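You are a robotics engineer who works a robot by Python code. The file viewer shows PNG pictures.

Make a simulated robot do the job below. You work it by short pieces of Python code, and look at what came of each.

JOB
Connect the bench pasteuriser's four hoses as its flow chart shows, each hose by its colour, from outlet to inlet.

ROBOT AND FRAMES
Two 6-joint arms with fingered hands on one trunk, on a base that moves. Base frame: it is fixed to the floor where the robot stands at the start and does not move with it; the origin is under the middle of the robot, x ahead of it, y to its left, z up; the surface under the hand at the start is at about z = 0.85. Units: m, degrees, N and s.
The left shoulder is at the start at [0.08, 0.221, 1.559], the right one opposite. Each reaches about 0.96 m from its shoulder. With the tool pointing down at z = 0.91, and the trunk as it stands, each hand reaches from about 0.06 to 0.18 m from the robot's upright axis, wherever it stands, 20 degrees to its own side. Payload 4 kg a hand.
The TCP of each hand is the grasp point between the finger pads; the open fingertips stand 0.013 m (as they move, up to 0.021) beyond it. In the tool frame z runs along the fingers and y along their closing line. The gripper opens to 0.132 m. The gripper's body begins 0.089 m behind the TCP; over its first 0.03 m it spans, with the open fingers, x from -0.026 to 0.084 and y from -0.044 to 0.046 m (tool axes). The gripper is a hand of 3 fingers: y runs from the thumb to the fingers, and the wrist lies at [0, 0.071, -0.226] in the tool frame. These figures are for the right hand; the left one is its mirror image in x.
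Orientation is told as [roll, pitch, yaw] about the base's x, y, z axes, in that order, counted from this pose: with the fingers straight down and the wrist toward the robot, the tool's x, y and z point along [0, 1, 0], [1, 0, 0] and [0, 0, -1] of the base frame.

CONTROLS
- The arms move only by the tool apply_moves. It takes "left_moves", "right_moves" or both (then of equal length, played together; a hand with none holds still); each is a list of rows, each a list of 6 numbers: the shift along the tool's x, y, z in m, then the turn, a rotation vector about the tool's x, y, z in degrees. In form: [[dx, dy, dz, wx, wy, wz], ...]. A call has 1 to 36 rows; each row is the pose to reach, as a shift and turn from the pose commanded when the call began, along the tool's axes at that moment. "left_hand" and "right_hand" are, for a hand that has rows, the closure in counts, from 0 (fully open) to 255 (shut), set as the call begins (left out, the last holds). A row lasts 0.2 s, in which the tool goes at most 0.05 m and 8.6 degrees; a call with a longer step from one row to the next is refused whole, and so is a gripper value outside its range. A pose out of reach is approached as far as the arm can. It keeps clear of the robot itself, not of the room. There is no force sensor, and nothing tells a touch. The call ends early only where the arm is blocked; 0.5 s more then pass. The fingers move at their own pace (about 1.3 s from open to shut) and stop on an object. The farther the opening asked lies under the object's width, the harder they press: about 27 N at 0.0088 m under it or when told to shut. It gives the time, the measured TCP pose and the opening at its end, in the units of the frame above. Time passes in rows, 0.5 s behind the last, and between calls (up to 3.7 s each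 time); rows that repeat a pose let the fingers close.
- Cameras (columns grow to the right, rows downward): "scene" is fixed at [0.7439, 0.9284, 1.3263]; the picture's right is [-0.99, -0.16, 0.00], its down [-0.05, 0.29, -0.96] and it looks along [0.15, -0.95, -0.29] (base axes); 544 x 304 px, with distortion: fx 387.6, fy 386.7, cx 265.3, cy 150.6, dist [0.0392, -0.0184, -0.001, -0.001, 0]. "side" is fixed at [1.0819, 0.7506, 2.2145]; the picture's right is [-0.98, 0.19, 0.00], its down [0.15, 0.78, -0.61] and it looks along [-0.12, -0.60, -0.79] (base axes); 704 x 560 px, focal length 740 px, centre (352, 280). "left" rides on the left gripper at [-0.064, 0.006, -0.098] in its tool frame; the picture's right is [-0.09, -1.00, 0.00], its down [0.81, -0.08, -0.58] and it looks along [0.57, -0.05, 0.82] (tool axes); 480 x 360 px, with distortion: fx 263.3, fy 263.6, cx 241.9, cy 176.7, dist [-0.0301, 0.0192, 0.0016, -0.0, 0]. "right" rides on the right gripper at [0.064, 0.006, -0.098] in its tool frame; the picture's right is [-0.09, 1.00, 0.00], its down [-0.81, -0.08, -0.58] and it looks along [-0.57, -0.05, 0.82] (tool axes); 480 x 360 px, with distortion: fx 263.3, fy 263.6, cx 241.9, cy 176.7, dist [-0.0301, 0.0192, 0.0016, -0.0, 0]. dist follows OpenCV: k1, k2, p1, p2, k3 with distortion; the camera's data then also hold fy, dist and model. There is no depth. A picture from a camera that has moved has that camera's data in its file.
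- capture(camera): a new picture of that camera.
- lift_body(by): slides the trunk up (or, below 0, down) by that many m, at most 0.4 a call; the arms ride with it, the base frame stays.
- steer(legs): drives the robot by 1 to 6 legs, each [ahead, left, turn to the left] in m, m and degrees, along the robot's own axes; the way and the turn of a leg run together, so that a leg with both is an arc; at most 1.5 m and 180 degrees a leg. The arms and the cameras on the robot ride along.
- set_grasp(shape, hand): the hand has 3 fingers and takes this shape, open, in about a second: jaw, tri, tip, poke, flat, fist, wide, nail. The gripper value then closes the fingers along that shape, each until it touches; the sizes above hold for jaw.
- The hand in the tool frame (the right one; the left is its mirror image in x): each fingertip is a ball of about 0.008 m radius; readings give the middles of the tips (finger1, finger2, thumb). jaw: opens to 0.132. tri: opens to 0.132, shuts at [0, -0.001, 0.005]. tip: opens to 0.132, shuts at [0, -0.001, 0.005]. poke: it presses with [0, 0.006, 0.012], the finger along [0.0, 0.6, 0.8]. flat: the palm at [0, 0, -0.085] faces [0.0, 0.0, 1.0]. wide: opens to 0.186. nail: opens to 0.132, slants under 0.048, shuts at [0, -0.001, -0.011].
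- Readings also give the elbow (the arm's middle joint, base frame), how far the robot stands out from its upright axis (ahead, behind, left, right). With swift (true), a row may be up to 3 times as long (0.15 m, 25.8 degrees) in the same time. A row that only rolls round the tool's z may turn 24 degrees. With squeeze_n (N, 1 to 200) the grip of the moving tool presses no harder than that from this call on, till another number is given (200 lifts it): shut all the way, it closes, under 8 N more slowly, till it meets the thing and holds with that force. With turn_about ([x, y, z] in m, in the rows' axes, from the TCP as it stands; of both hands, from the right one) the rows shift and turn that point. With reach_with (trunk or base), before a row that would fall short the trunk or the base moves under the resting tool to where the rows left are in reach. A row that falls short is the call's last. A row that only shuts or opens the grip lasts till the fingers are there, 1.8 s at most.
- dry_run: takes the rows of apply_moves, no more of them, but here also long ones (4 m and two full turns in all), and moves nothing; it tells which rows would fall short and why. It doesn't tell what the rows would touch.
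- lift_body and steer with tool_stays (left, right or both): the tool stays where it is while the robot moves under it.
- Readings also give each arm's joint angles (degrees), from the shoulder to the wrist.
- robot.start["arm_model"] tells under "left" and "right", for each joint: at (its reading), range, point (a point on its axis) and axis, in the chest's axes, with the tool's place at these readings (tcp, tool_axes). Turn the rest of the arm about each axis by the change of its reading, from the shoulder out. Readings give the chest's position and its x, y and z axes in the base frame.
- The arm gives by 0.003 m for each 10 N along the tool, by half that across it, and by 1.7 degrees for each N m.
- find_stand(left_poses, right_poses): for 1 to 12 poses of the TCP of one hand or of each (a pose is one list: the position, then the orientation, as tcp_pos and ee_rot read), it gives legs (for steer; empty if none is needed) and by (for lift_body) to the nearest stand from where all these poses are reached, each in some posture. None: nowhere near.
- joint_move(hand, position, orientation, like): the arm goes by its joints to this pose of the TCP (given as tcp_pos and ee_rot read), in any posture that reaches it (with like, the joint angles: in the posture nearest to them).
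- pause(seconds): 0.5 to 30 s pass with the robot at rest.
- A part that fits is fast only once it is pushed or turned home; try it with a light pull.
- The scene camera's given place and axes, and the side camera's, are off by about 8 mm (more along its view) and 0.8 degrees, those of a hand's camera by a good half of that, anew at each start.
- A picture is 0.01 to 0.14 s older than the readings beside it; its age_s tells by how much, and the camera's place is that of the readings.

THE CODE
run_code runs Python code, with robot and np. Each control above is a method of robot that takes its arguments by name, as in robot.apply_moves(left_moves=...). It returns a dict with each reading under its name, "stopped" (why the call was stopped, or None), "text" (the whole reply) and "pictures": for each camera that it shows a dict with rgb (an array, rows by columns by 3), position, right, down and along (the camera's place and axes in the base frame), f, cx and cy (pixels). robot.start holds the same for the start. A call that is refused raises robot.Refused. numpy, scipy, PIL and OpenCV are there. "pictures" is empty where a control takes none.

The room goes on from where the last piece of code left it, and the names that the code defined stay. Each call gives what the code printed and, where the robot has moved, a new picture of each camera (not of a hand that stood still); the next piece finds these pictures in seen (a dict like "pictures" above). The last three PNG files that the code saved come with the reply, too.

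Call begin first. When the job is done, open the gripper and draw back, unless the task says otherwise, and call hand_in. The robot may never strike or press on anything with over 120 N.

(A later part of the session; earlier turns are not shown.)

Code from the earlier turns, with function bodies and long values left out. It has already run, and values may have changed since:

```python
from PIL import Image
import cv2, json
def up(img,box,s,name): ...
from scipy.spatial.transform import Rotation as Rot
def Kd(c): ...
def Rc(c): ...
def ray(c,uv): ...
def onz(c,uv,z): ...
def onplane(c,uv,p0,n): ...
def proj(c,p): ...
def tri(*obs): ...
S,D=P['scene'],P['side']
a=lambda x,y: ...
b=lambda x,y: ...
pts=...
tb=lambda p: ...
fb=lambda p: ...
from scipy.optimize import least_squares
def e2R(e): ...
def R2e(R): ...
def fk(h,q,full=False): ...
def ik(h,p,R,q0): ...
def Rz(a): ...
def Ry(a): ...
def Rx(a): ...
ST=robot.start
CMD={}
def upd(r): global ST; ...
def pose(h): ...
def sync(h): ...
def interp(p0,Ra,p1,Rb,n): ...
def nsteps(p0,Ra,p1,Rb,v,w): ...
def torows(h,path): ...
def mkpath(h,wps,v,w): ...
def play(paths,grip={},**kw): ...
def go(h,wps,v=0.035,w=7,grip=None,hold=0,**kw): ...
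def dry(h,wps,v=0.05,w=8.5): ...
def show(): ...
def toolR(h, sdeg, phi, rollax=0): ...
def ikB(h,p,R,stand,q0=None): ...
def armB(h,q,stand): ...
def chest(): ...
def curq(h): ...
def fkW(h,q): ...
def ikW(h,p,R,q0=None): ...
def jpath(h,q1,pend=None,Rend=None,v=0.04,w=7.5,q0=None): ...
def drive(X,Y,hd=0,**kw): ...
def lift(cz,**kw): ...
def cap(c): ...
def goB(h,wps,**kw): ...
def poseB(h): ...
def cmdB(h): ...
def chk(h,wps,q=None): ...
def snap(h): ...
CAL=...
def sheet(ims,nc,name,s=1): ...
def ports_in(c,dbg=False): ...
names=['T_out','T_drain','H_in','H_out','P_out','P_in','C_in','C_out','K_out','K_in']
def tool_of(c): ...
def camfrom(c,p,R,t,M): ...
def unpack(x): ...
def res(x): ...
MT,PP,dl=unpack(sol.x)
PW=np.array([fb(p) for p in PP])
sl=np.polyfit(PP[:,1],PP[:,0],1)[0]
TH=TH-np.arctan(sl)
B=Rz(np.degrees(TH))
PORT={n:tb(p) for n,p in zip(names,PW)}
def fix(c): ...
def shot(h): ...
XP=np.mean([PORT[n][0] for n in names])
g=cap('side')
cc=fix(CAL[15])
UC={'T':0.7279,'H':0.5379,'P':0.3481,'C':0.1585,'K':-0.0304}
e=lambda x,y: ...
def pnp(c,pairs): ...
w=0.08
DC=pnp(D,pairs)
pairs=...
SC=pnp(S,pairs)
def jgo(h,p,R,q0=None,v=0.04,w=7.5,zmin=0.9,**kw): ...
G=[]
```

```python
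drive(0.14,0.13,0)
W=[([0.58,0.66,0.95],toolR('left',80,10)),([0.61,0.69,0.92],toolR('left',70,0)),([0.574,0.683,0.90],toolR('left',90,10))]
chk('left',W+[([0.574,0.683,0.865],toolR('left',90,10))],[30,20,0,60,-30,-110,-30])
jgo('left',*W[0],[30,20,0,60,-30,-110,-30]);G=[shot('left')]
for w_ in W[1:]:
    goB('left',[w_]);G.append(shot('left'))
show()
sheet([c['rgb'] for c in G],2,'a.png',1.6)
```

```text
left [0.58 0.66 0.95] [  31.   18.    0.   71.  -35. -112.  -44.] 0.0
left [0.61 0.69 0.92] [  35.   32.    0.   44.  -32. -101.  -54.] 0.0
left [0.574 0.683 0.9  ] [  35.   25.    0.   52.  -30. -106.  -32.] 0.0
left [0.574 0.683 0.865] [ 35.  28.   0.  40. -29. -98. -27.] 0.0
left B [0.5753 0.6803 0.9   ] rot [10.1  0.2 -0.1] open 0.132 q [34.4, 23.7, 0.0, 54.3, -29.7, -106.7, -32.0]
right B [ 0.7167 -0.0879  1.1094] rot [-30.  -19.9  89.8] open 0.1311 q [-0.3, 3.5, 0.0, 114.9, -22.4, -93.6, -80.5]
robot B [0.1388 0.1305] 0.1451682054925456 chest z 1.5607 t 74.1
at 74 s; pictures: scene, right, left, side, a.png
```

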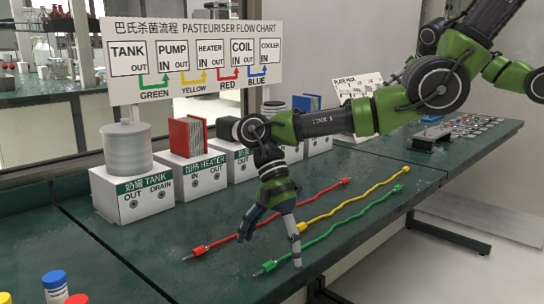

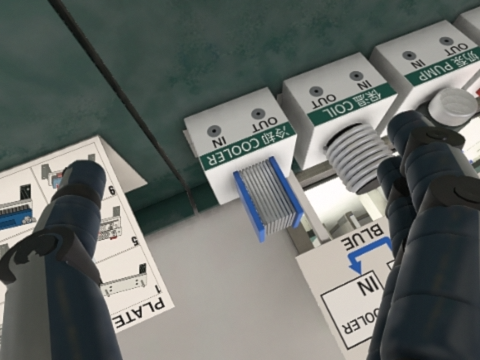

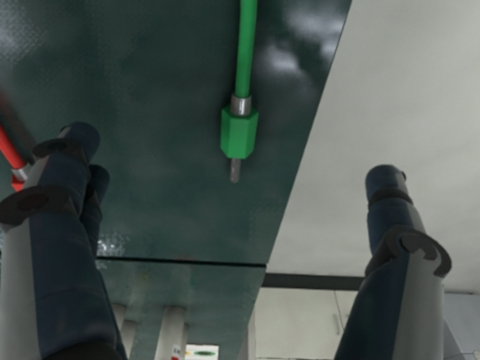

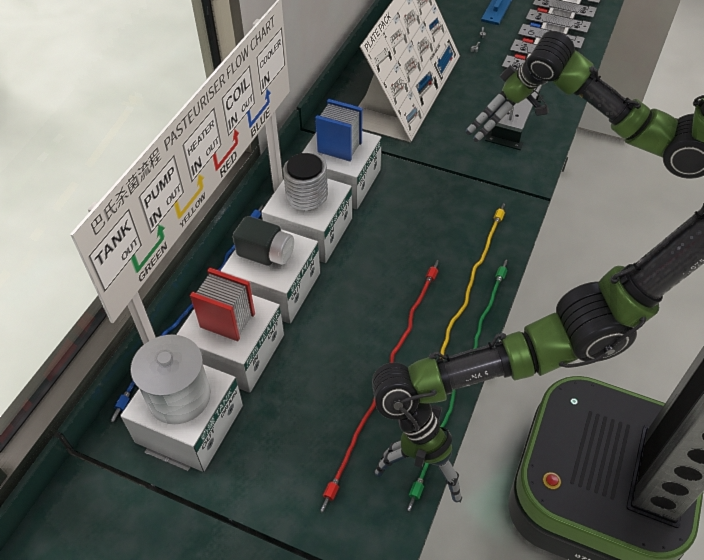

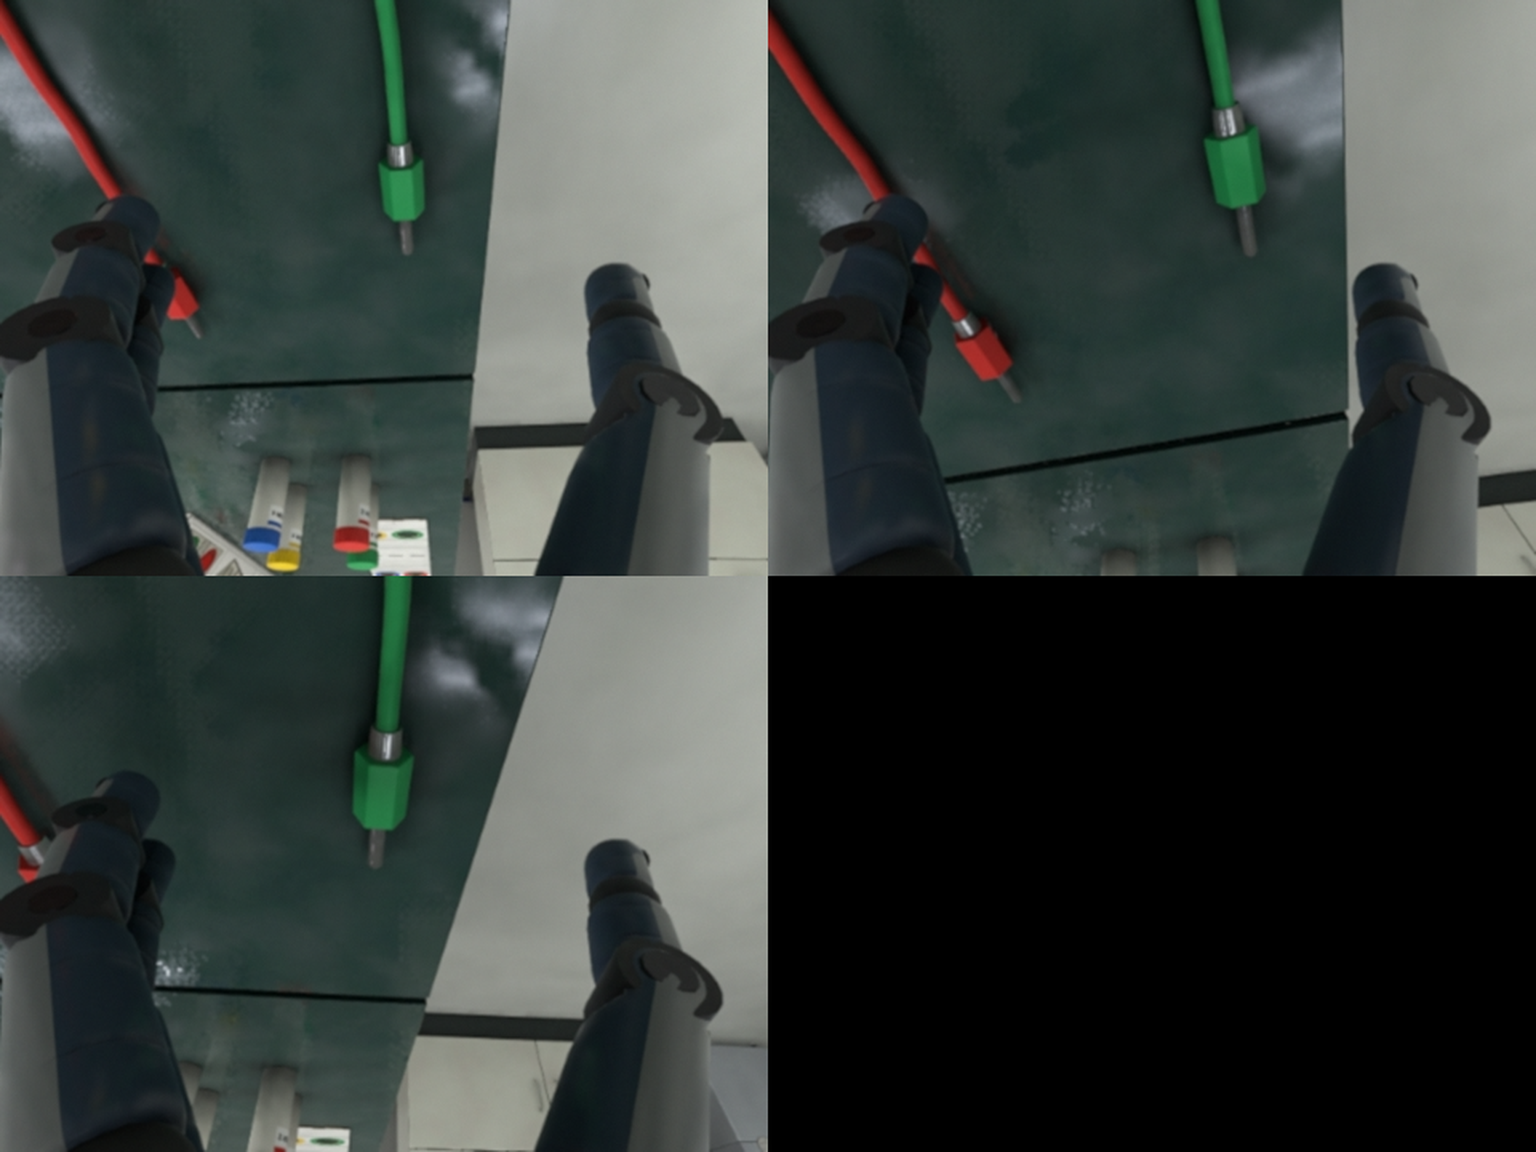

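```python
DIM=dict(r=0.0115,L=0.028,rs=0.0032,Ls=0.026,rf=0.006,Lf=0.012)
def plugR(yaw,pitch,roll): return Rz(yaw)@Ry(pitch)@Rx(roll)
def hit_cyl(o,P_,x0,x1,r):
    # does the segment o->P pass through the cylinder before P (sampled)
    ts=np.linspace(0.0008,0.06,60);d=o-P_;d=d/np.linalg.norm(d,axis=1)[:,None]
    Q=P_[:,None]+d[:,None]*ts[None,:,None]
    return ((Q[...,0]>x0)&(Q[...,0]<x1)&(np.hypot(Q[...,1],Q[...,2])<r)).any(1)
def edges(o,dm,sel=None):
    # o: camera in plug frame -> points, tangents, kind
    r,L,rs,Ls,rf,Lf=[dm[k] for k in('r','L','rs','Ls','rf','Lf')];Pn=[];T=[];vis=[];kind=[]
    V=[np.array([0,r*np.cos(k*np.pi/3),r*np.sin(k*np.pi/3)]) for k in range(7)];ex=np.array([1.,0,0])
    fv=[((V[k]+V[k+1])/2)@(o-(V[k]+V[k+1])/2)/np.linalg.norm(o)/r>0.08 for k in range(6)]
    for k in range(6):
        for t in np.linspace(-.4,.4,9): Pn.append(V[k]+ex*L*t);T.append(ex);vis.append(fv[k] or fv[k-1]);kind.append(0 if fv[k]!=fv[k-1] else 1)
        for sg in(-1,1):
            ev=sg*o[0]>L/2+0.1*np.linalg.norm(o)
            for t in(.25,.42,.58,.75): Pn.append(V[k]+(V[k+1]-V[k])*t+ex*sg*L/2);T.append((V[k+1]-V[k])/r);vis.append(fv[k] or ev);kind.append(0 if fv[k]!=ev else 1)
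    n=np.array([0,-o[2],o[1]]);n/=np.linalg.norm(n);u=np.array([0,o[1],o[2]]);u/=np.linalg.norm(u)
    for sg in(-1,1):
        for t in np.linspace(.1,.88,10): Pn.append(ex*(L/2+Ls*t)+n*sg*rs);T.append(ex);vis.append(True);kind.append(2)
        for t in np.linspace(.25,.8,4): Pn.append(-ex*(L/2+Lf*t)+n*sg*rf);T.append(ex);vis.append(True);kind.append(3)
    Pn=np.array(Pn);T=np.array(T);vis=np.array(vis);kind=np.array(kind)
    if sel is None:
        vis&=~hit_cyl(o,Pn,-L/2-Lf,-L/2,rf+.001)|(kind==3)
        vis&=~hit_cyl(o,Pn,-L/2-Lf-.04,-L/2-Lf,.005)
        vis&=~hit_cyl(o,Pn,L/2,L/2+Ls,rs+.001)|(kind==2)
        vis&=~hit_cyl(o,Pn,-L/2,L/2,r+.0005)|(kind<2)
        return Pn[vis],T[vis],kind[vis],vis
    return Pn[sel],T[sel],kind[sel],sel
def lab(c):
    if 'lab' not in c: c['lab']=cv2.GaussianBlur(np.sqrt(c['rgb'].astype(np.float32)/255),(0,0),0.6)
    return c['lab']
def search(c,uv,n,rad):
    ts=np.arange(-rad-.5,rad+.51,.125);Q=uv[:,None]+n[:,None]*ts[None,:,None];tg=np.c_[-n[:,1],n[:,0]]
    I=sum(cv2.remap(lab(c),(Q[...,0]+k*tg[:,:1]).astype(np.float32),(Q[...,1]+k*tg[:,1:]).astype(np.float32),cv2.INTER_CUBIC) for k in(-1,0,1))/3
    g=np.linalg.norm(I[:,8:]-I[:,:-8],axis=2);t2=ts[4:-4]
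    j=np.argmax(g*np.exp(-.5*(t2/(rad*1.2))**2),1)
    ok=(j>0)&(j<len(t2)-1)
    return t2[j],g[np.arange(len(j)),j]*ok
def fingers_mask(c,pts3):
    return np.zeros(len(pts3),bool)
def fitplug(cams,x0,free=(0,1,2,3,4,5),dims=(),rads=(4,3,2,1.5,1.2),frames=None,prior=None,masks=None):
    # x: centre (3), yaw,pitch,roll in the frame (default: bench); frames: per camera (p,R) of that frame in base
    x=np.array(x0,float);dm=dict(DIM);free=list(free)
    frames=frames or [(np.zeros(3),B)]*len(cams)
    def W_(x,i): return frames[i][0]+frames[i][1]@x[:3],frames[i][1]@plugR(*x[3:])
    for rad in rads:
        data=[]
        for i,c in enumerate(cams):
            p,R=W_(x,i);o=R.T@(c['position']-p);Pn,T,kind,sel=edges(o,dm)
            uv=proj(c,Pn@R.T+p);t=proj(c,(Pn+T*.001)@R.T+p)-uv;t/=np.linalg.norm(t,axis=1)[:,None];n=np.c_[-t[:,1],t[:,0]]
            d,g=search(c,uv,n,rad);w=np.clip((g-0.012)/0.04,0,1)
            if masks and masks[i] is not None: w*=~masks[i][np.clip(uv[:,1].round().astype(int),0,masks[i].shape[0]-1),np.clip(uv[:,0].round().astype(int),0,masks[i].shape[1]-1)]
            data.append((sel,uv+n*d[:,None],n,w))
        def f(z):
            xx=x.copy();xx[free]=z[:len(free)];d2=dict(dm);d2.update(dict(zip(dims,z[len(free):])));r=[]
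            for i,c in enumerate(cams):
                sel,tg,n,w=data[i];p,R=W_(xx,i);Pn=edges(R.T@(c['position']-p),d2,sel)[0]
                r.append(((proj(c,Pn@R.T+p)-tg)*n).sum(1)*w)
            if prior is not None: r.append((xx-np.array(x0))/np.array(prior)*.3)
            return np.concatenate(r)
        s=least_squares(f,np.r_[x[free],[dm[k] for k in dims]],loss='soft_l1',f_scale=0.3,x_scale=np.r_[np.array([.001]*3+[1]*3)[free],[.001]*len(dims)],max_nfev=12)
        x[free]=s.x[:len(free)];dm.update(dict(zip(dims,s.x[len(free):])))
    return x,dm,float(np.sqrt(np.mean(s.fun**2)))
def overlay(c,p,R,dm=None,half=50,s=6,extra=[]):
    dm=dm or DIM;Pn,T,kind,_=edges(R.T@(c['position']-p),dm);uv=proj(c,Pn@R.T+p)
    ct=proj(c,p+R[:,0]*.006).round().astype(int);x0,y0=ct-half
    im=np.array(Image.fromarray(c['rgb']).crop((x0,y0,x0+2*half,y0+2*half)).resize((2*half*s,2*half*s),Image.BICUBIC))
    im=(255*(im/255.)**0.7).astype(np.uint8)
    f=lambda q:tuple(((q-[x0,y0]+.5)*s-.5).round().astype(int))
    for q in uv: cv2.circle(im,f(q),1,(255,0,255),-1)
    cv2.drawMarker(im,f(proj(c,p+R[:,0]*(dm['L']/2+dm['Ls']))),(0,255,255),cv2.MARKER_CROSS,10,1)
    for q in extra: cv2.drawMarker(im,f(proj(c,q)),(255,128,0),cv2.MARKER_TILTED_CROSS,10,1)
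    return im
p0,r0=tri((G[0],(402/1.6,188/1.6)),(G[1],((1235-768)/1.6,166/1.6)),(G[2],(383/1.6,(788-576)/1.6)),(DC,(416,491)));print(tb(p0),r0)
x,dm,e_=fitplug(G,np.r_[tb(p0),90,0,0],dims=('r','L','rs','rf'));print(x,dm,e_)
sheet([overlay(c,fb(x[:3]),B@plugR(*x[3:]),dm,s=5) for c in G],3,'a.png')
```

```text
[0.5753 0.685  0.858 ] [0.0012, 0.0013, 0.0009, 0.0012]
[ 0.576   0.6839  0.8584 89.8211 -3.644   1.7106] {'r': np.float64(0.010365618663253633), 'L': np.float64(0.027552242639939266), 'rs': np.float64(0.0030388851497163694), 'Ls': 0.026, 'rf': np.float64(0.005451732545593487), 'Lf': 0.012} 0.4495016068972717
at 74 s; pictures: a.png
```

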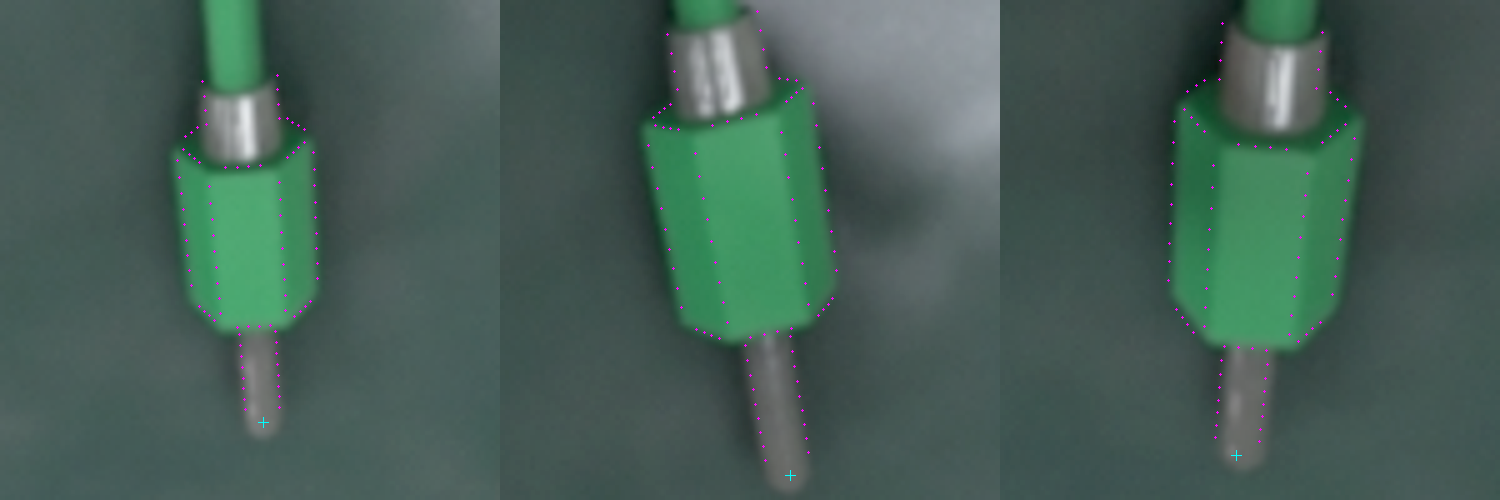

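```python
for c in G:
    xx,dm,e_=fitplug([c],np.r_[x[:2],0.859,90,0,0],free=(0,1,3),dims=('r','L','rs','rf'))
    # stem end along axis
    p,R=fb(xx[:3]),B@plugR(*xx[3:]);ts=np.arange(0.03,0.055,0.0002);uv=proj(c,p+ts[:,None]*R[:,0]).astype(np.float32)
    I=cv2.remap(lab(c),uv[:,:1],uv[:,1:],cv2.INTER_CUBIC)[:,0];gr=np.linalg.norm(I[4:]-I[:-4],axis=1)
    print(xx,{k:round(float(v),5) for k,v in dm.items()},round(e_,2),'end',ts[2+gr.argmax()])
```

```text
[ 0.5763  0.6838  0.859  90.215   0.      0.    ] {'r': 0.01043, 'L': 0.02849, 'rs': 0.003, 'Ls': 0.026, 'rf': 0.00561, 'Lf': 0.012} 0.17 end 0.04519999999999991
[ 0.5764  0.6834  0.859  90.097   0.      0.    ] {'r': 0.01033, 'L': 0.02783, 'rs': 0.0031, 'Ls': 0.026, 'rf': 0.00532, 'Lf': 0.012} 0.19 end 0.04419999999999991
[ 0.5754  0.683   0.859  90.202   0.      0.    ] {'r': 0.01038, 'L': 0.02833, 'rs': 0.00305, 'Ls': 0.026, 'rf': 0.00557, 'Lf': 0.012} 0.25 end 0.0457999999999999
at 74 s; pictures: none, as the robot has not moved
```

```python
DIM.update(r=0.0104,L=0.028,rs=0.003,Ls=0.030,rf=0.0055,Lf=0.012)
def grasp_pose(h,ctr,yaw,phi=6,back=0.009,zt=0.8585):
    R=toolR(h,yaw,phi);s=np.array([np.cos(np.radians(yaw)),np.sin(np.radians(yaw)),0])
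    mid=np.array([ctr[0],ctr[1],0])-s*back;mid[2]=zt+0.012*np.sin(np.radians(phi))
    return mid-R[:,2]*0.005,R
def settle(h,p,R,tol=0.0006,n=3,v=0.01,axes=(1,1,1)):
    # correct the command until the measured pose is the wanted one
    for i in range(n):
        upd(robot.pause(seconds=0.5));pm,Rm=poseB(h);e=(np.array(p)-pm)*axes;er=Rot.from_matrix(R@Rm.T)
        if np.abs(e).max()<tol and np.degrees(er.magnitude())<0.4: break
        pc,Rc_=cmdB(h);goB(h,[(pc+e,er.as_matrix()@Rc_)],v=v,hold=1)
    return poseB(h)[0]-p
gp,gR=grasp_pose('left',[0.576,0.6835],90);print(gp)
goB('left',[(gp+[0,0,0.02],gR)],grip=165,hold=4)
print(settle('left',gp+[0,0,0.02],gR))
pc,Rc_=cmdB('left');goB('left',[(pc-[0,0,0.02],Rc_)],v=0.006,hold=1)
c1=shot('left');print(poseB('left')[0]-gp,ST['left_fingertips'],ST['left_opening'])
up(c1['rgb'],(100,60,380,270),4,'a.png')
```

```text
[0.576  0.674  0.8647]
[ 0.0008 -0.0001  0.0019]
OFF left [ 0.0031 -0.0028  0.0006] 0.31422319977095153
[ 0.0011 -0.0011  0.0019] [[-0.0116, 0.0314, 0.005], [0.0121, 0.0308, 0.0046], [0.0001, -0.0313, 0.0035]] 0.0464
at 81 s; pictures: scene, left, side, a.png
```

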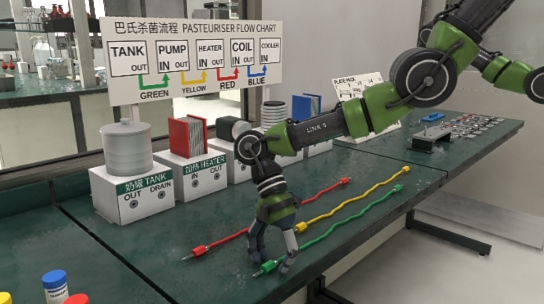

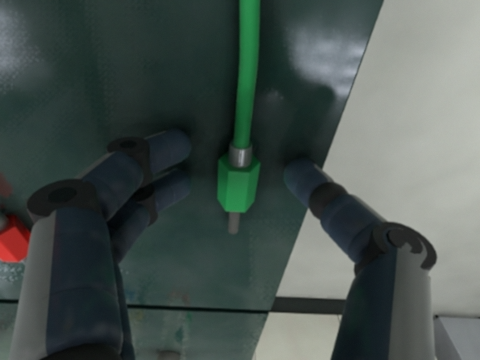

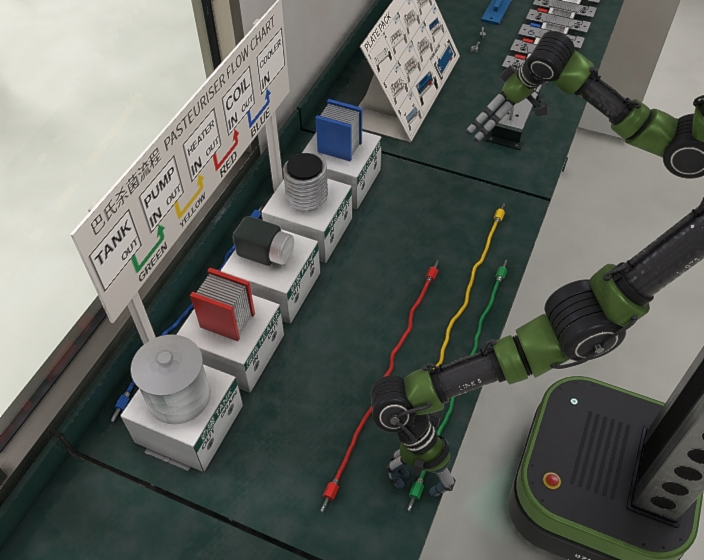

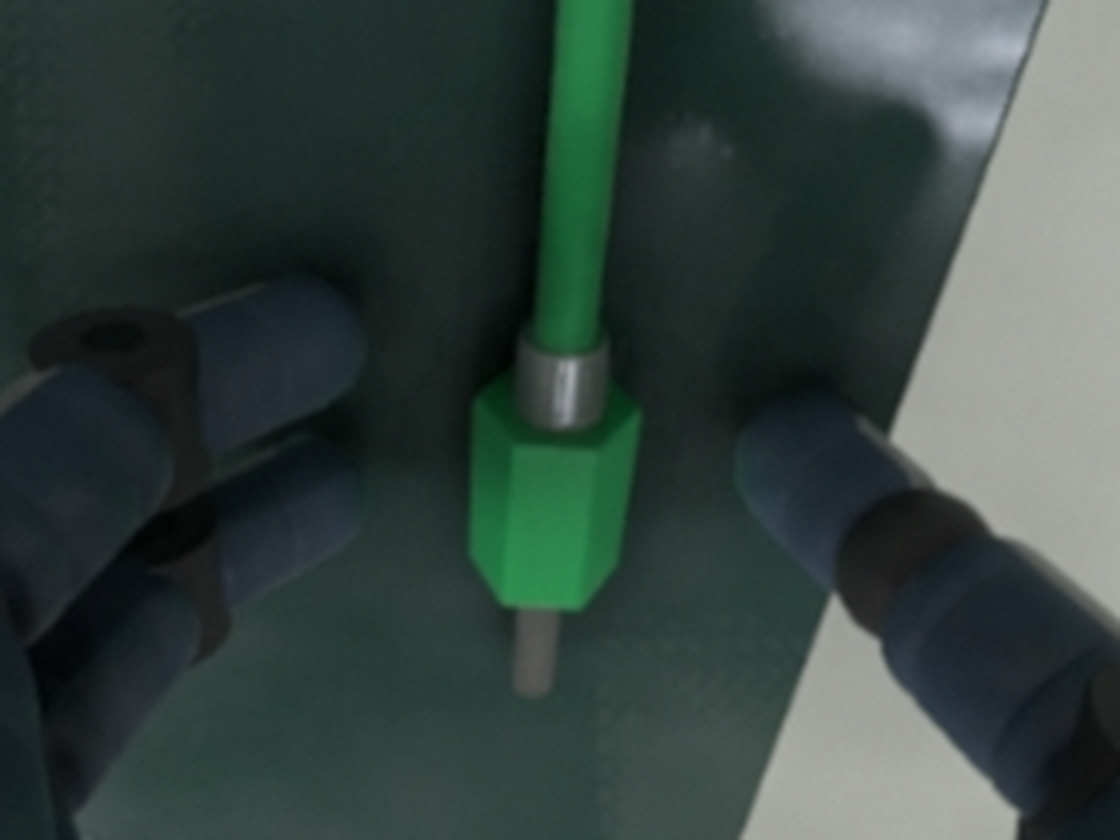

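```python
def nudge(h,d,hold=1,v=0.005,**kw):
    pc,Rc_=cmdB(h);p=pc+np.array(d,float)
    path=mkpath(h,[(fb(p),B@Rc_)],v,5);path+=[path[-1]]*hold
    r=upd(robot.apply_moves(**{h+'_moves':torows(h,path)},**kw))
    if r['stopped']: print('STOPPED',r['stopped']);sync(h)
    else: CMD[h]=path[-1]
    return r
for d in [[0,0,.001]]*4+[[0,0,-.001]]*4+[[-.001,0,0]]*2+[[0,.001,0]]*2:
    nudge('left',d);print(d,((poseB('left')[0]-gp)*1000).round(1),((cmdB('left')[0]-gp)*1000).round(1),ST['chest position'])
```

```text
[0, 0, 0.001] [ 1.2 -1.1  2.5] [-2.   1.8  2.4] [0.194, 0.0251, 1.5607]
[0, 0, 0.001] [-0.5 -0.6  3.8] [-2.   1.8  3.4] [0.194, 0.025, 1.5607]
[0, 0, 0.001] [-0.4 -0.4  3.7] [-2.   1.8  4.4] [0.1941, 0.025, 1.5607]
[0, 0, 0.001] [ 1.1 -0.   5.3] [-2.   1.8  5.4] [0.194, 0.025, 1.5607]
[0, 0, -0.001] [-0.5  0.6  3.9] [-2.   1.8  4.4] [0.194, 0.025, 1.5607]
[0, 0, -0.001] [-0.5  0.6  2.3] [-2.   1.8  3.4] [0.194, 0.025, 1.5607]
[0, 0, -0.001] [ 0.1 -0.5  2.2] [-2.   1.8  2.4] [0.194, 0.025, 1.5607]
[0, 0, -0.001] [ 0.1 -0.7  2.1] [-2.   1.8  1.4] [0.1939, 0.0251, 1.5607]
[-0.001, 0, 0] [-1.1  0.1  0.9] [-3.   1.8  1.4] [0.1939, 0.025, 1.5607]
[-0.001, 0, 0] [-0.7  0.4  1.2] [-4.   1.8  1.4] [0.194, 0.025, 1.5607]
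[0, 0.001, 0] [-0.6  0.5  1. ] [-4.   2.8  1.4] [0.1937, 0.0248, 1.5608]
[0, 0.001, 0] [-2.   0.7  2.3] [-4.   3.8  1.4] [0.1933, 0.0247, 1.5608]
at 87 s; pictures: scene, side
```

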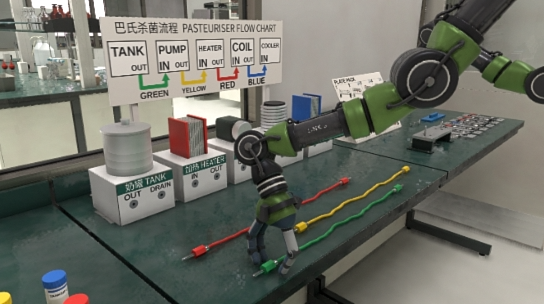

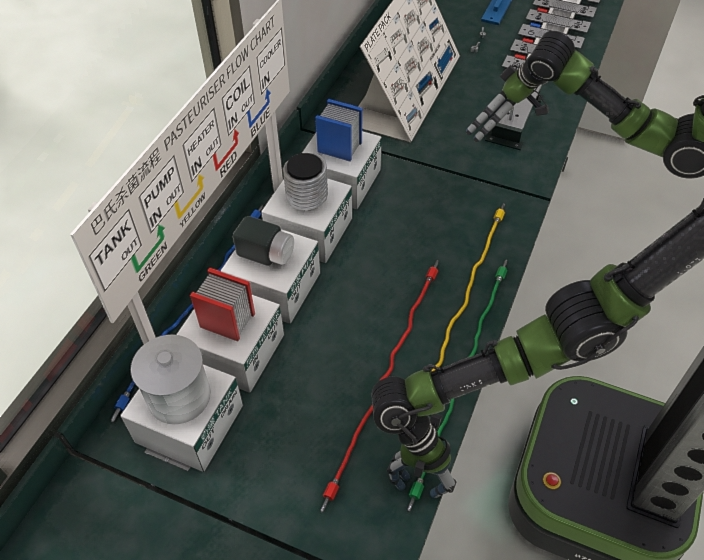

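```python
def tipsW(c):
    return np.array([c['p']+c['R']@np.array(t) for t in ST[c['h']+'_fingertips']])
c1=shot('left')
xx,dm,e_=fitplug([c1],np.r_[0.576,0.6835,0.859,90,0,0],free=(0,1,2,3));print(xx,e_)
p,R=fb(xx[:3]),B@plugR(*xx[3:]);print('tips in plug frame',((tipsW(c1)-p)@R*1000).round(1))
print('tcp in plug frame',((c1['p']-p)@R*1000).round(1))
```

```text
[ 0.5764  0.6826  0.8588 90.1937  0.      0.    ] 0.288642389153472
tips in plug frame [[-19.3 -29.    0.3]
 [  5.5 -29.3   3.8]
 [ -6.4  32.8   3.5]]
tcp in plug frame [-7.   1.5  7. ]
at 88 s; pictures: scene, side
```

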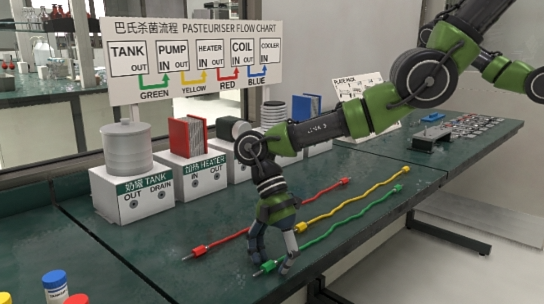

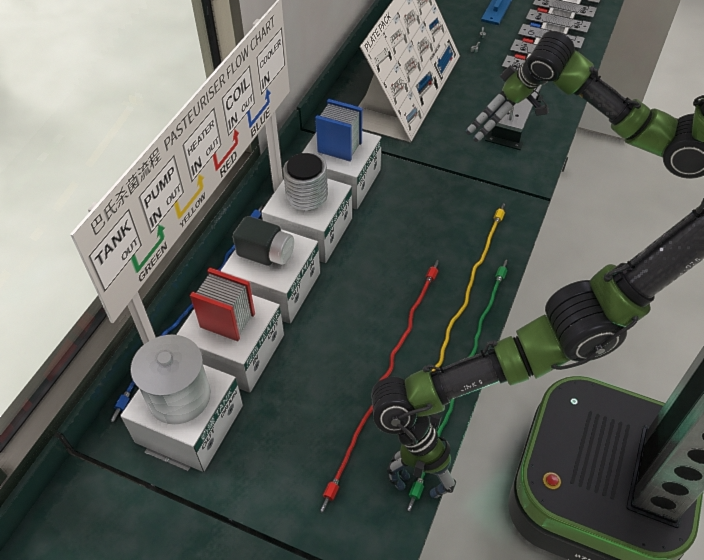

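```python
nudge('left',[0.0015,-0.0022,-0.0015],hold=2)
nudge('left',[0,0,0],left_hand=205,hold=2)
nudge('left',[0,0,0],left_hand=255,hold=4,squeeze_n=30)
print(ST['left_fingertips'],ST['left_opening'])
c2=shot('left')
nudge('left',[0,0,0.03],v=0.008,hold=1)
print(ST['left_fingertips'],ST['left_opening'])
c3=shot('left')
def crop(c,box,s):
    im=Image.fromarray(c['rgb']).crop(box);im=np.array(im.resize((int(im.width*s),int(im.height*s)),Image.BICUBIC));return (255*(im/255.)**0.7).astype(np.uint8)
sheet([crop(c,(150,90,330,260),4) for c in(c2,c3)],2,'a.png')
```

```text
[[-0.0118, 0.013, 0.0041], [0.0126, 0.0159, 0.006], [-0.0002, -0.0155, 0.0032]] 0.0145
[[-0.0121, 0.0054, 0.0059], [0.0118, 0.0047, 0.0061], [-0.0006, -0.0077, 0.0037]] 0.0
at 95 s; pictures: scene, left, side, a.png
```

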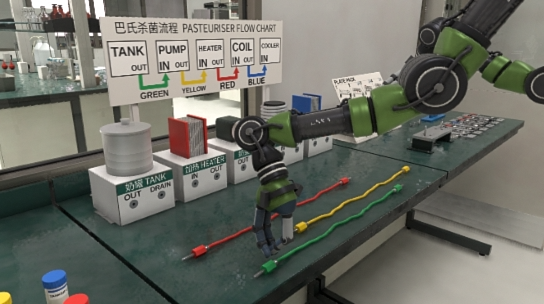

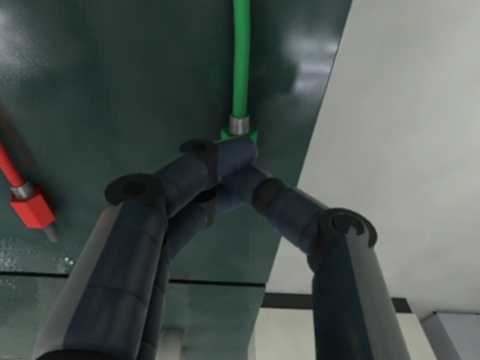

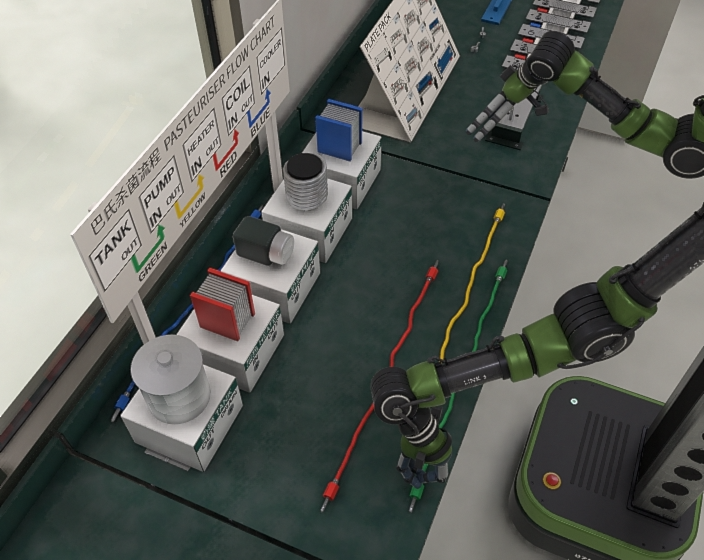

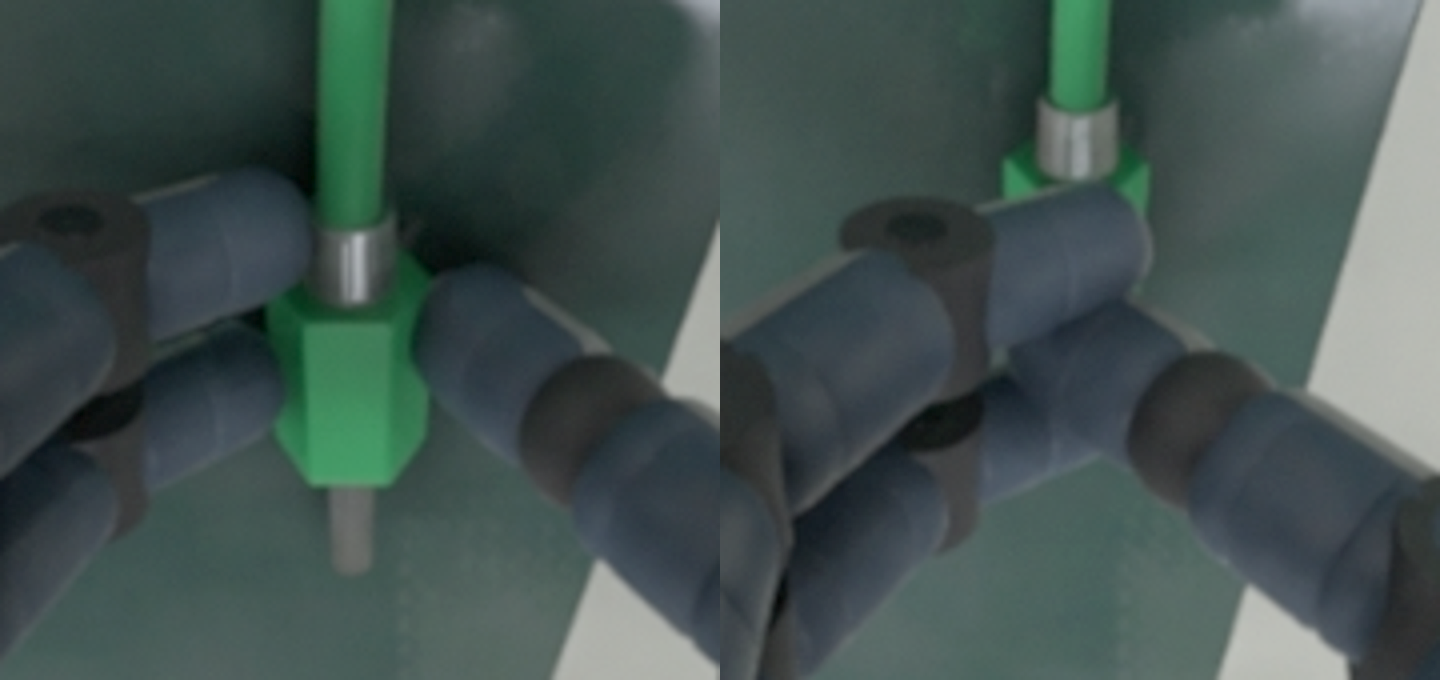

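```python
def fmask(c,tips=None,grow=0.0095):
    # rough mask of the fingers (dark blue-grey pixels near the tips)
    h=c['h'];m=np.zeros(c['rgb'].shape[:2],np.uint8);tips=tips if tips is not None else c['tips']
    for t in tips:
        t=np.array(t);sg=np.sign(t[1]) if abs(t[1])>.002 else 1
        for k in np.linspace(0,0.03,16):
            q=c['p']+c['R']@(t+k*np.array([0,sg*.8,-.6]));d=np.linalg.norm(q-c['position'])
            cv2.circle(m,tuple(proj(c,q).round().astype(int)),int(round(grow/d*c['f']))+1,1,-1)
    return m>0
t2=[[-0.0118, 0.013, 0.0041], [0.0126, 0.0159, 0.006], [-0.0002, -0.0155, 0.0032]]
print(tb(c1['p']),tb(c2['p']),tb(c3['p']))
xx,dm,e_=fitplug([c2],np.r_[0.576,0.6835,0.859,90,0,0],free=(0,1,2,3,5),masks=[fmask(c2,t2)]);print(xx,e_)
p,R=fb(xx[:3]),B@plugR(*xx[3:]);T2=np.array([c2['p']+c2['R']@np.array(t) for t in t2]);print('tips in plug frame',((T2-p)@R*1000).round(1))
Image.fromarray(overlay(c2,p,R,half=60,s=7,extra=T2)).save('a.png')
```

```text
[0.5749 0.6756 0.8658] [0.5764 0.6745 0.8653] [0.575  0.6727 0.8953]
[ 0.576   0.683   0.8585 94.3855  0.      0.8159] 0.19831633970898546
tips in plug frame [[-20.7 -11.8   1.5]
 [  3.5 -16.6   2.5]
 [ -7.1  15.8   3.4]]
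at 95 s; pictures: a.png
```

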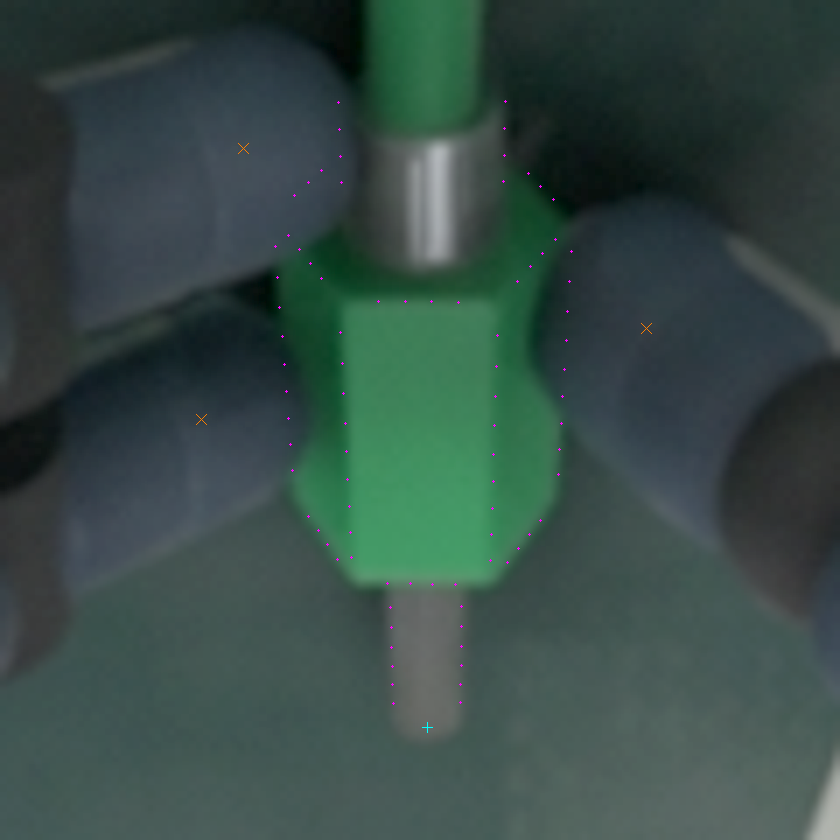

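```python
def grasp_pose(h,ctr,yaw,phi=8,back=0.008,zt=0.8585,ro=10):
    R=toolR(h,yaw,phi,ro if h=='right' else -ro);s=np.array([np.cos(np.radians(yaw)),np.sin(np.radians(yaw)),0])
    th=R@np.array([0,-0.017,0.0035]);mid=R@np.array([0,0,0.0045])
    p=np.array([ctr[0],ctr[1],0])-s*back-mid;p[2]=zt-th[2]
    return p,R
def relplug(h,x0,free=(0,1,2,3),name=None):
    c=shot(h);c['tips']=ST[h+'_fingertips']
    xx,dm,e_=fitplug([c],x0,free=free,masks=[fmask(c)])
    p,R=fb(xx[:3]),B@plugR(*xx[3:5],0);T=tipsW(c)
    print('plug',xx,round(e_,2),'tips',((T-p)@R*1000).round(1).tolist(),'open',ST[h+'_opening'])
    c['ov']=overlay(c,p,B@plugR(*xx[3:]),half=60,s=5,extra=T)
    return xx,c
nudge('left',[0,0,0],left_hand=185,hold=4)
xx,c=relplug('left',np.r_[0.576,0.683,0.859,93,0,0])
gp,gR=grasp_pose('left',xx,xx[3]);print(gp)
sync('left')
goB('left',[(gp+[0,0,0.012],gR)],v=0.01,hold=2)
xx,ca=relplug('left',xx);print(poseB('left')[0]-gp)
```

```text
plug [ 0.5745  0.6817  0.8602 93.1243  0.      0.    ] 0.22 tips [[-21.9, -25.4, 28.2], [2.4, -26.3, 31.3], [-7.6, 26.3, 30.6]] open 0.0356
[0.5742 0.6731 0.8649]
plug [ 0.5751  0.6829  0.8599 93.173   0.      0.    ] 0.23 tips [[-20.1, -26.8, 14.6], [4.1, -25.7, 18.2], [-8.7, 25.3, 8.0]] open 0.0357
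[0.0014 0.0018 0.0122]
at 99 s; pictures: scene, left, side
```

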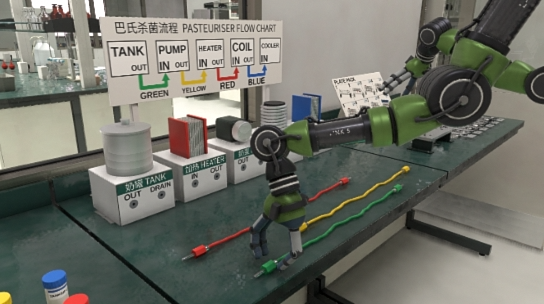

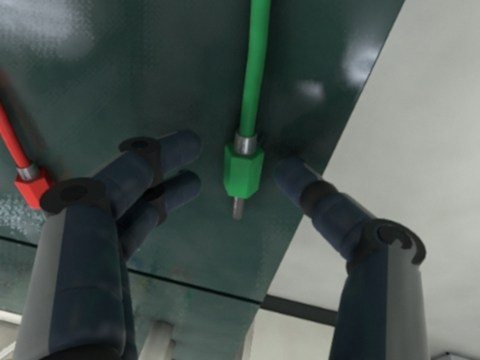

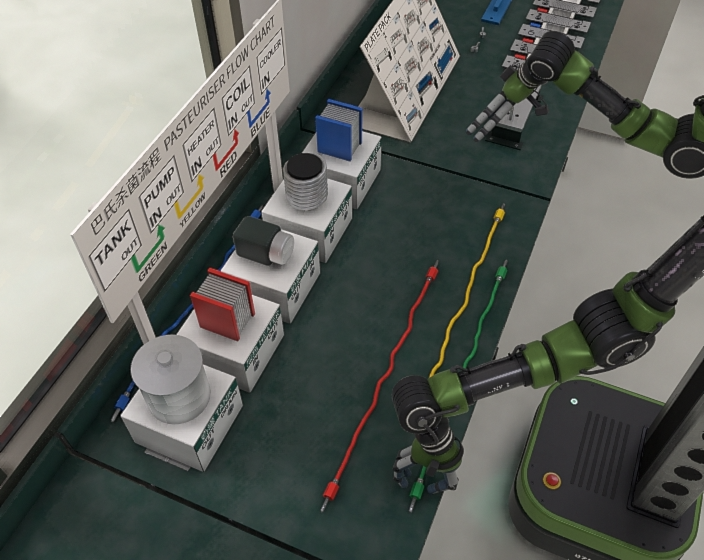

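```python
for dz in(-0.007,-0.002,-0.002,-0.002):
    nudge('left',[0,0,dz],v=0.004,hold=1);xx,ca=relplug('left',xx);print(poseB('left')[0])
Image.fromarray(ca['ov']).save('a.png')
```

```text
plug [ 0.575   0.6828  0.8597 93.2433  0.      0.    ] 0.25 tips [[-19.8, -26.5, 8.0], [4.4, -25.5, 11.7], [-8.4, 25.6, 1.5]] open 0.0368
[0.575  0.6746 0.8706]
plug [ 0.5751  0.6827  0.8598 93.2397  0.      0.    ] 0.23 tips [[-19.8, -26.0, 7.8], [4.4, -25.0, 11.5], [-8.3, 26.1, 1.4]] open 0.036
[0.5746 0.6744 0.8706]
plug [ 0.5751  0.6827  0.8602 93.1485  0.      0.    ] 0.24 tips [[-19.9, -26.4, 8.0], [4.3, -25.4, 11.7], [-8.4, 25.6, 1.7]] open 0.036
[0.575  0.6745 0.8707]
plug [ 0.5748  0.6826  0.8602 93.2435  0.      0.    ] 0.22 tips [[-19.6, -26.7, 7.5], [4.6, -25.7, 11.2], [-8.1, 25.4, 1.4]] open 0.0365
[0.5752 0.6745 0.8704]
at 103 s; pictures: scene, left, side, a.png
```

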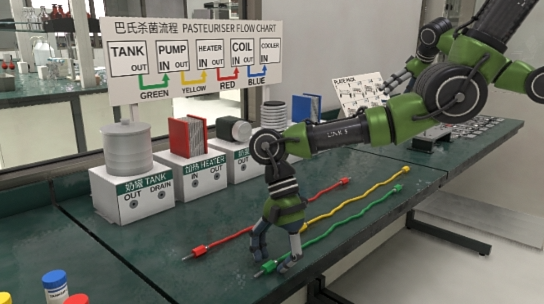

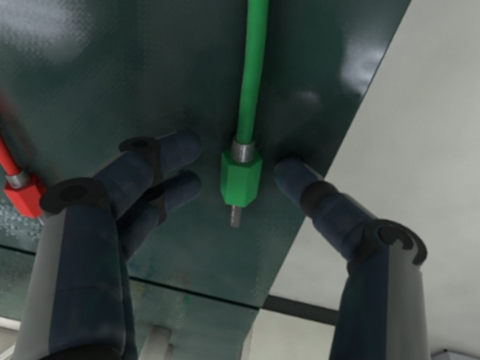

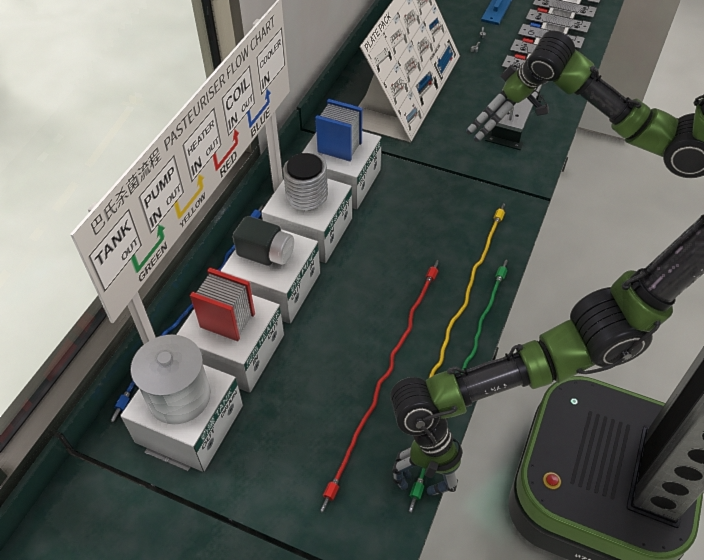

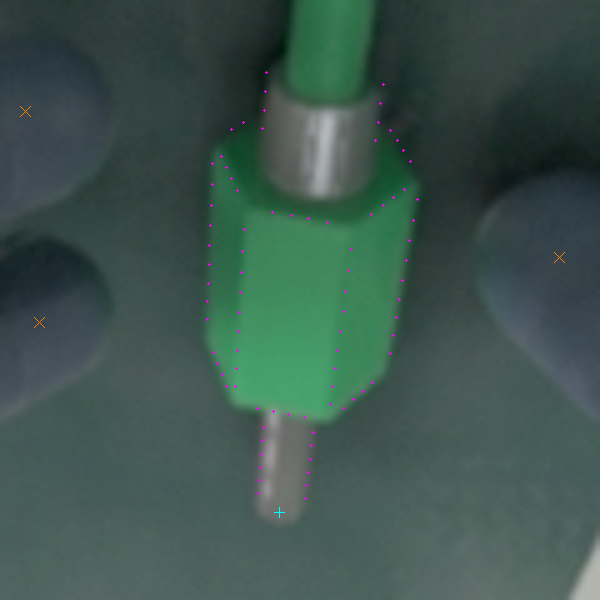

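```python
nudge('left',[0,0,0.04],v=0.01)
upd(robot.set_grasp(shape='nail',hand='left'))
def nail_pose(h,ctr,yaw,phi=0,back=0.008,zt=0.859):
    R=toolR(h,yaw,phi);s=np.array([np.cos(np.radians(yaw)),np.sin(np.radians(yaw)),0])
    mid=np.array([ctr[0],ctr[1],0])-s*back;mid[2]=zt+0.012*np.sin(np.radians(phi))
    return mid+R[:,2]*0.011,R
gp,gR=nail_pose('left',xx,xx[3],back=0.002);print(gp)
nudge('left',[0,0,0],left_hand=190,hold=4)
goB('left',[(gp+[0,0,0.012],gR)],v=0.01,hold=2)
xx,ca=relplug('left',xx);print(poseB('left')[0]-gp,ST['left_fingertips'])
for dz in(-0.006,-0.003,-0.002,-0.002,-0.002):
    nudge('left',[0,0,dz],v=0.004,hold=1);xx,ca=relplug('left',xx);print(poseB('left')[0],cmdB('left')[0])
Image.fromarray(ca['ov']).save('a.png')
```

```text
[0.5749 0.6806 0.848 ]
plug [ 0.5742  0.6831  0.8585 93.1599  0.      0.    ] 0.29 tips [[-14.3, -25.3, 10.1], [10.4, -25.4, 11.1], [-2.2, 25.1, 11.7]] open 0.0331
[0.0004 0.0012 0.0094] [[-0.0122, 0.0245, -0.0107], [0.0125, 0.0246, -0.0118], [0.0, -0.0259, -0.0124]]
plug [ 0.5754  0.6828  0.8588 93.1422  0.      0.    ] 0.28 tips [[-13.2, -25.4, 4.9], [11.5, -25.4, 6.0], [-1.0, 25.0, 6.5]] open 0.0331
[0.5765 0.6827 0.8525] [0.5749 0.6806 0.854 ]
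plug [ 0.575   0.6818  0.8594 93.1627  0.      0.    ] 0.3 tips [[-14.3, -24.3, 2.9], [10.4, -24.4, 3.9], [-2.1, 26.1, 4.5]] open 0.0331
[0.575  0.6797 0.851 ] [0.5749 0.6806 0.851 ]
plug [ 0.575   0.6816  0.8595 93.1167  0.      0.    ] 0.3 tips [[-14.1, -24.5, 2.8], [10.6, -24.6, 3.9], [-2.0, 25.9, 4.4]] open 0.0331
[0.5751 0.6798 0.851 ] [0.5749 0.6806 0.849 ]
plug [ 0.5748  0.6826  0.8593 93.1014  0.      0.    ] 0.3 tips [[-14.2, -23.2, 2.1], [10.5, -23.3, 3.1], [-2.1, 27.2, 3.7]] open 0.0331
[0.5734 0.6808 0.8503] [0.5749 0.6806 0.847 ]
plug [ 0.5754  0.6826  0.8589 93.2045  0.      0.    ] 0.28 tips [[-14.8, -22.7, 0.7], [10.0, -22.7, 1.8], [-2.6, 27.7, 2.4]] open 0.0337
[0.5738 0.6797 0.8483] [0.5749 0.6806 0.845 ]
at 117 s; pictures: scene, left, side, a.png
```

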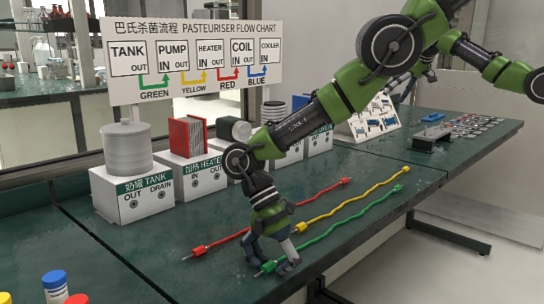

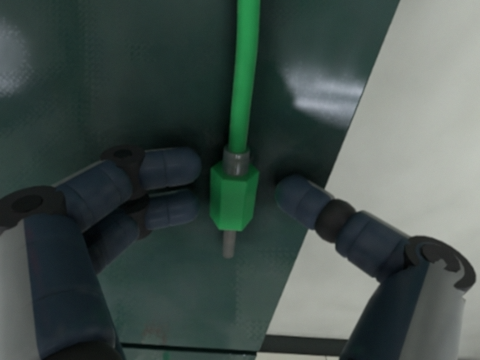

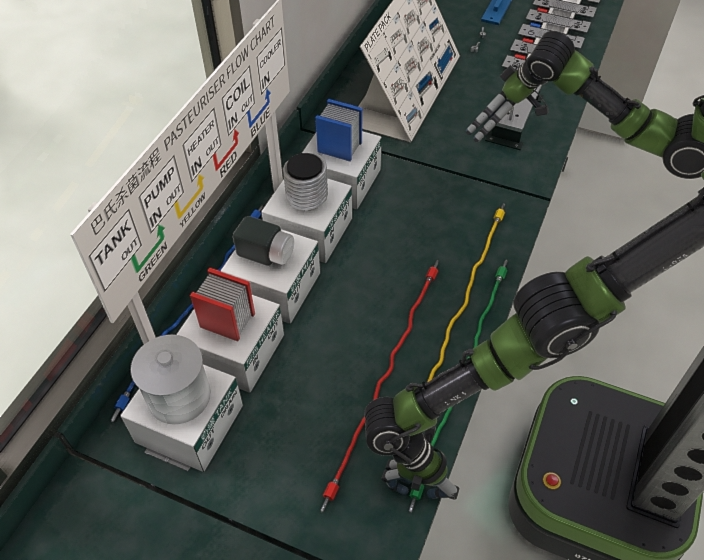

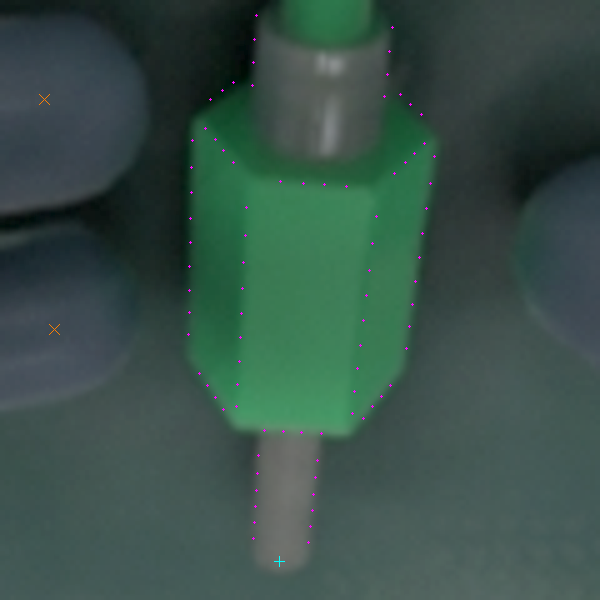

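```python
show();print(ST['text'])
```

```text
left B [0.5738 0.6797 0.8483] rot [-0.1  0.   3.2] open 0.0337 q [38.4, 41.4, 0.0, 13.7, -21.6, -89.5, -28.2]
right B [ 0.7169 -0.0871  1.1079] rot [-30.2 -19.9  89.8] open 0.1311 q [-0.3, 3.5, 0.0, 115.0, -22.4, -93.7, -80.5]
robot B [0.1388 0.1305] 0.1451682054925456 chest z 1.5586 t 116.7
t: 116.7
left_tcp_pos: [0.8581, 0.2345, 0.8483]
left_ee_rot: [-0.1, 0.0, -31.3]
left_opening: 0.0337
left_shape: nail
left_fingertips: [[-0.0122, 0.0245, -0.0107], [0.0125, 0.0246, -0.0118], [0.0, -0.0259, -0.0124]]
left_joint angles: [38.4, 41.4, 0.0, 13.7, -21.6, -89.5, -28.2]
left_elbow: [0.6551, 0.1811, 1.303]
right_tcp_pos: [0.5411, -0.4783, 1.1079]
right_ee_rot: [-30.2, -19.9, 55.3]
right_opening: 0.1311
right_shape: jaw
right_fingertips: [[0.0119, 0.0735, 0.0052], [-0.0117, 0.0737, 0.006], [0.0006, -0.0737, 0.0039]]
right_joint angles: [-0.3, 3.5, 0.0, 115.0, -22.4, -93.7, -80.5]
right_elbow: [0.1797, -0.2323, 1.1835]
trunk travel left (down, up): [-0.813, 0.027]
robot x, y, heading: [0.1883, 0.0288, -34.4]
stands out: [0.6, 0.29, 0.609, 0.305]
chest position: [0.1943, 0.0273, 1.5586]
chest axes: [[0.8234, -0.5675, -0.0023], [0.5675, 0.8234, -0.0008], [0.0024, -0.0006, 1.0]]
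at 117 s; pictures: none, as the robot has not moved
```

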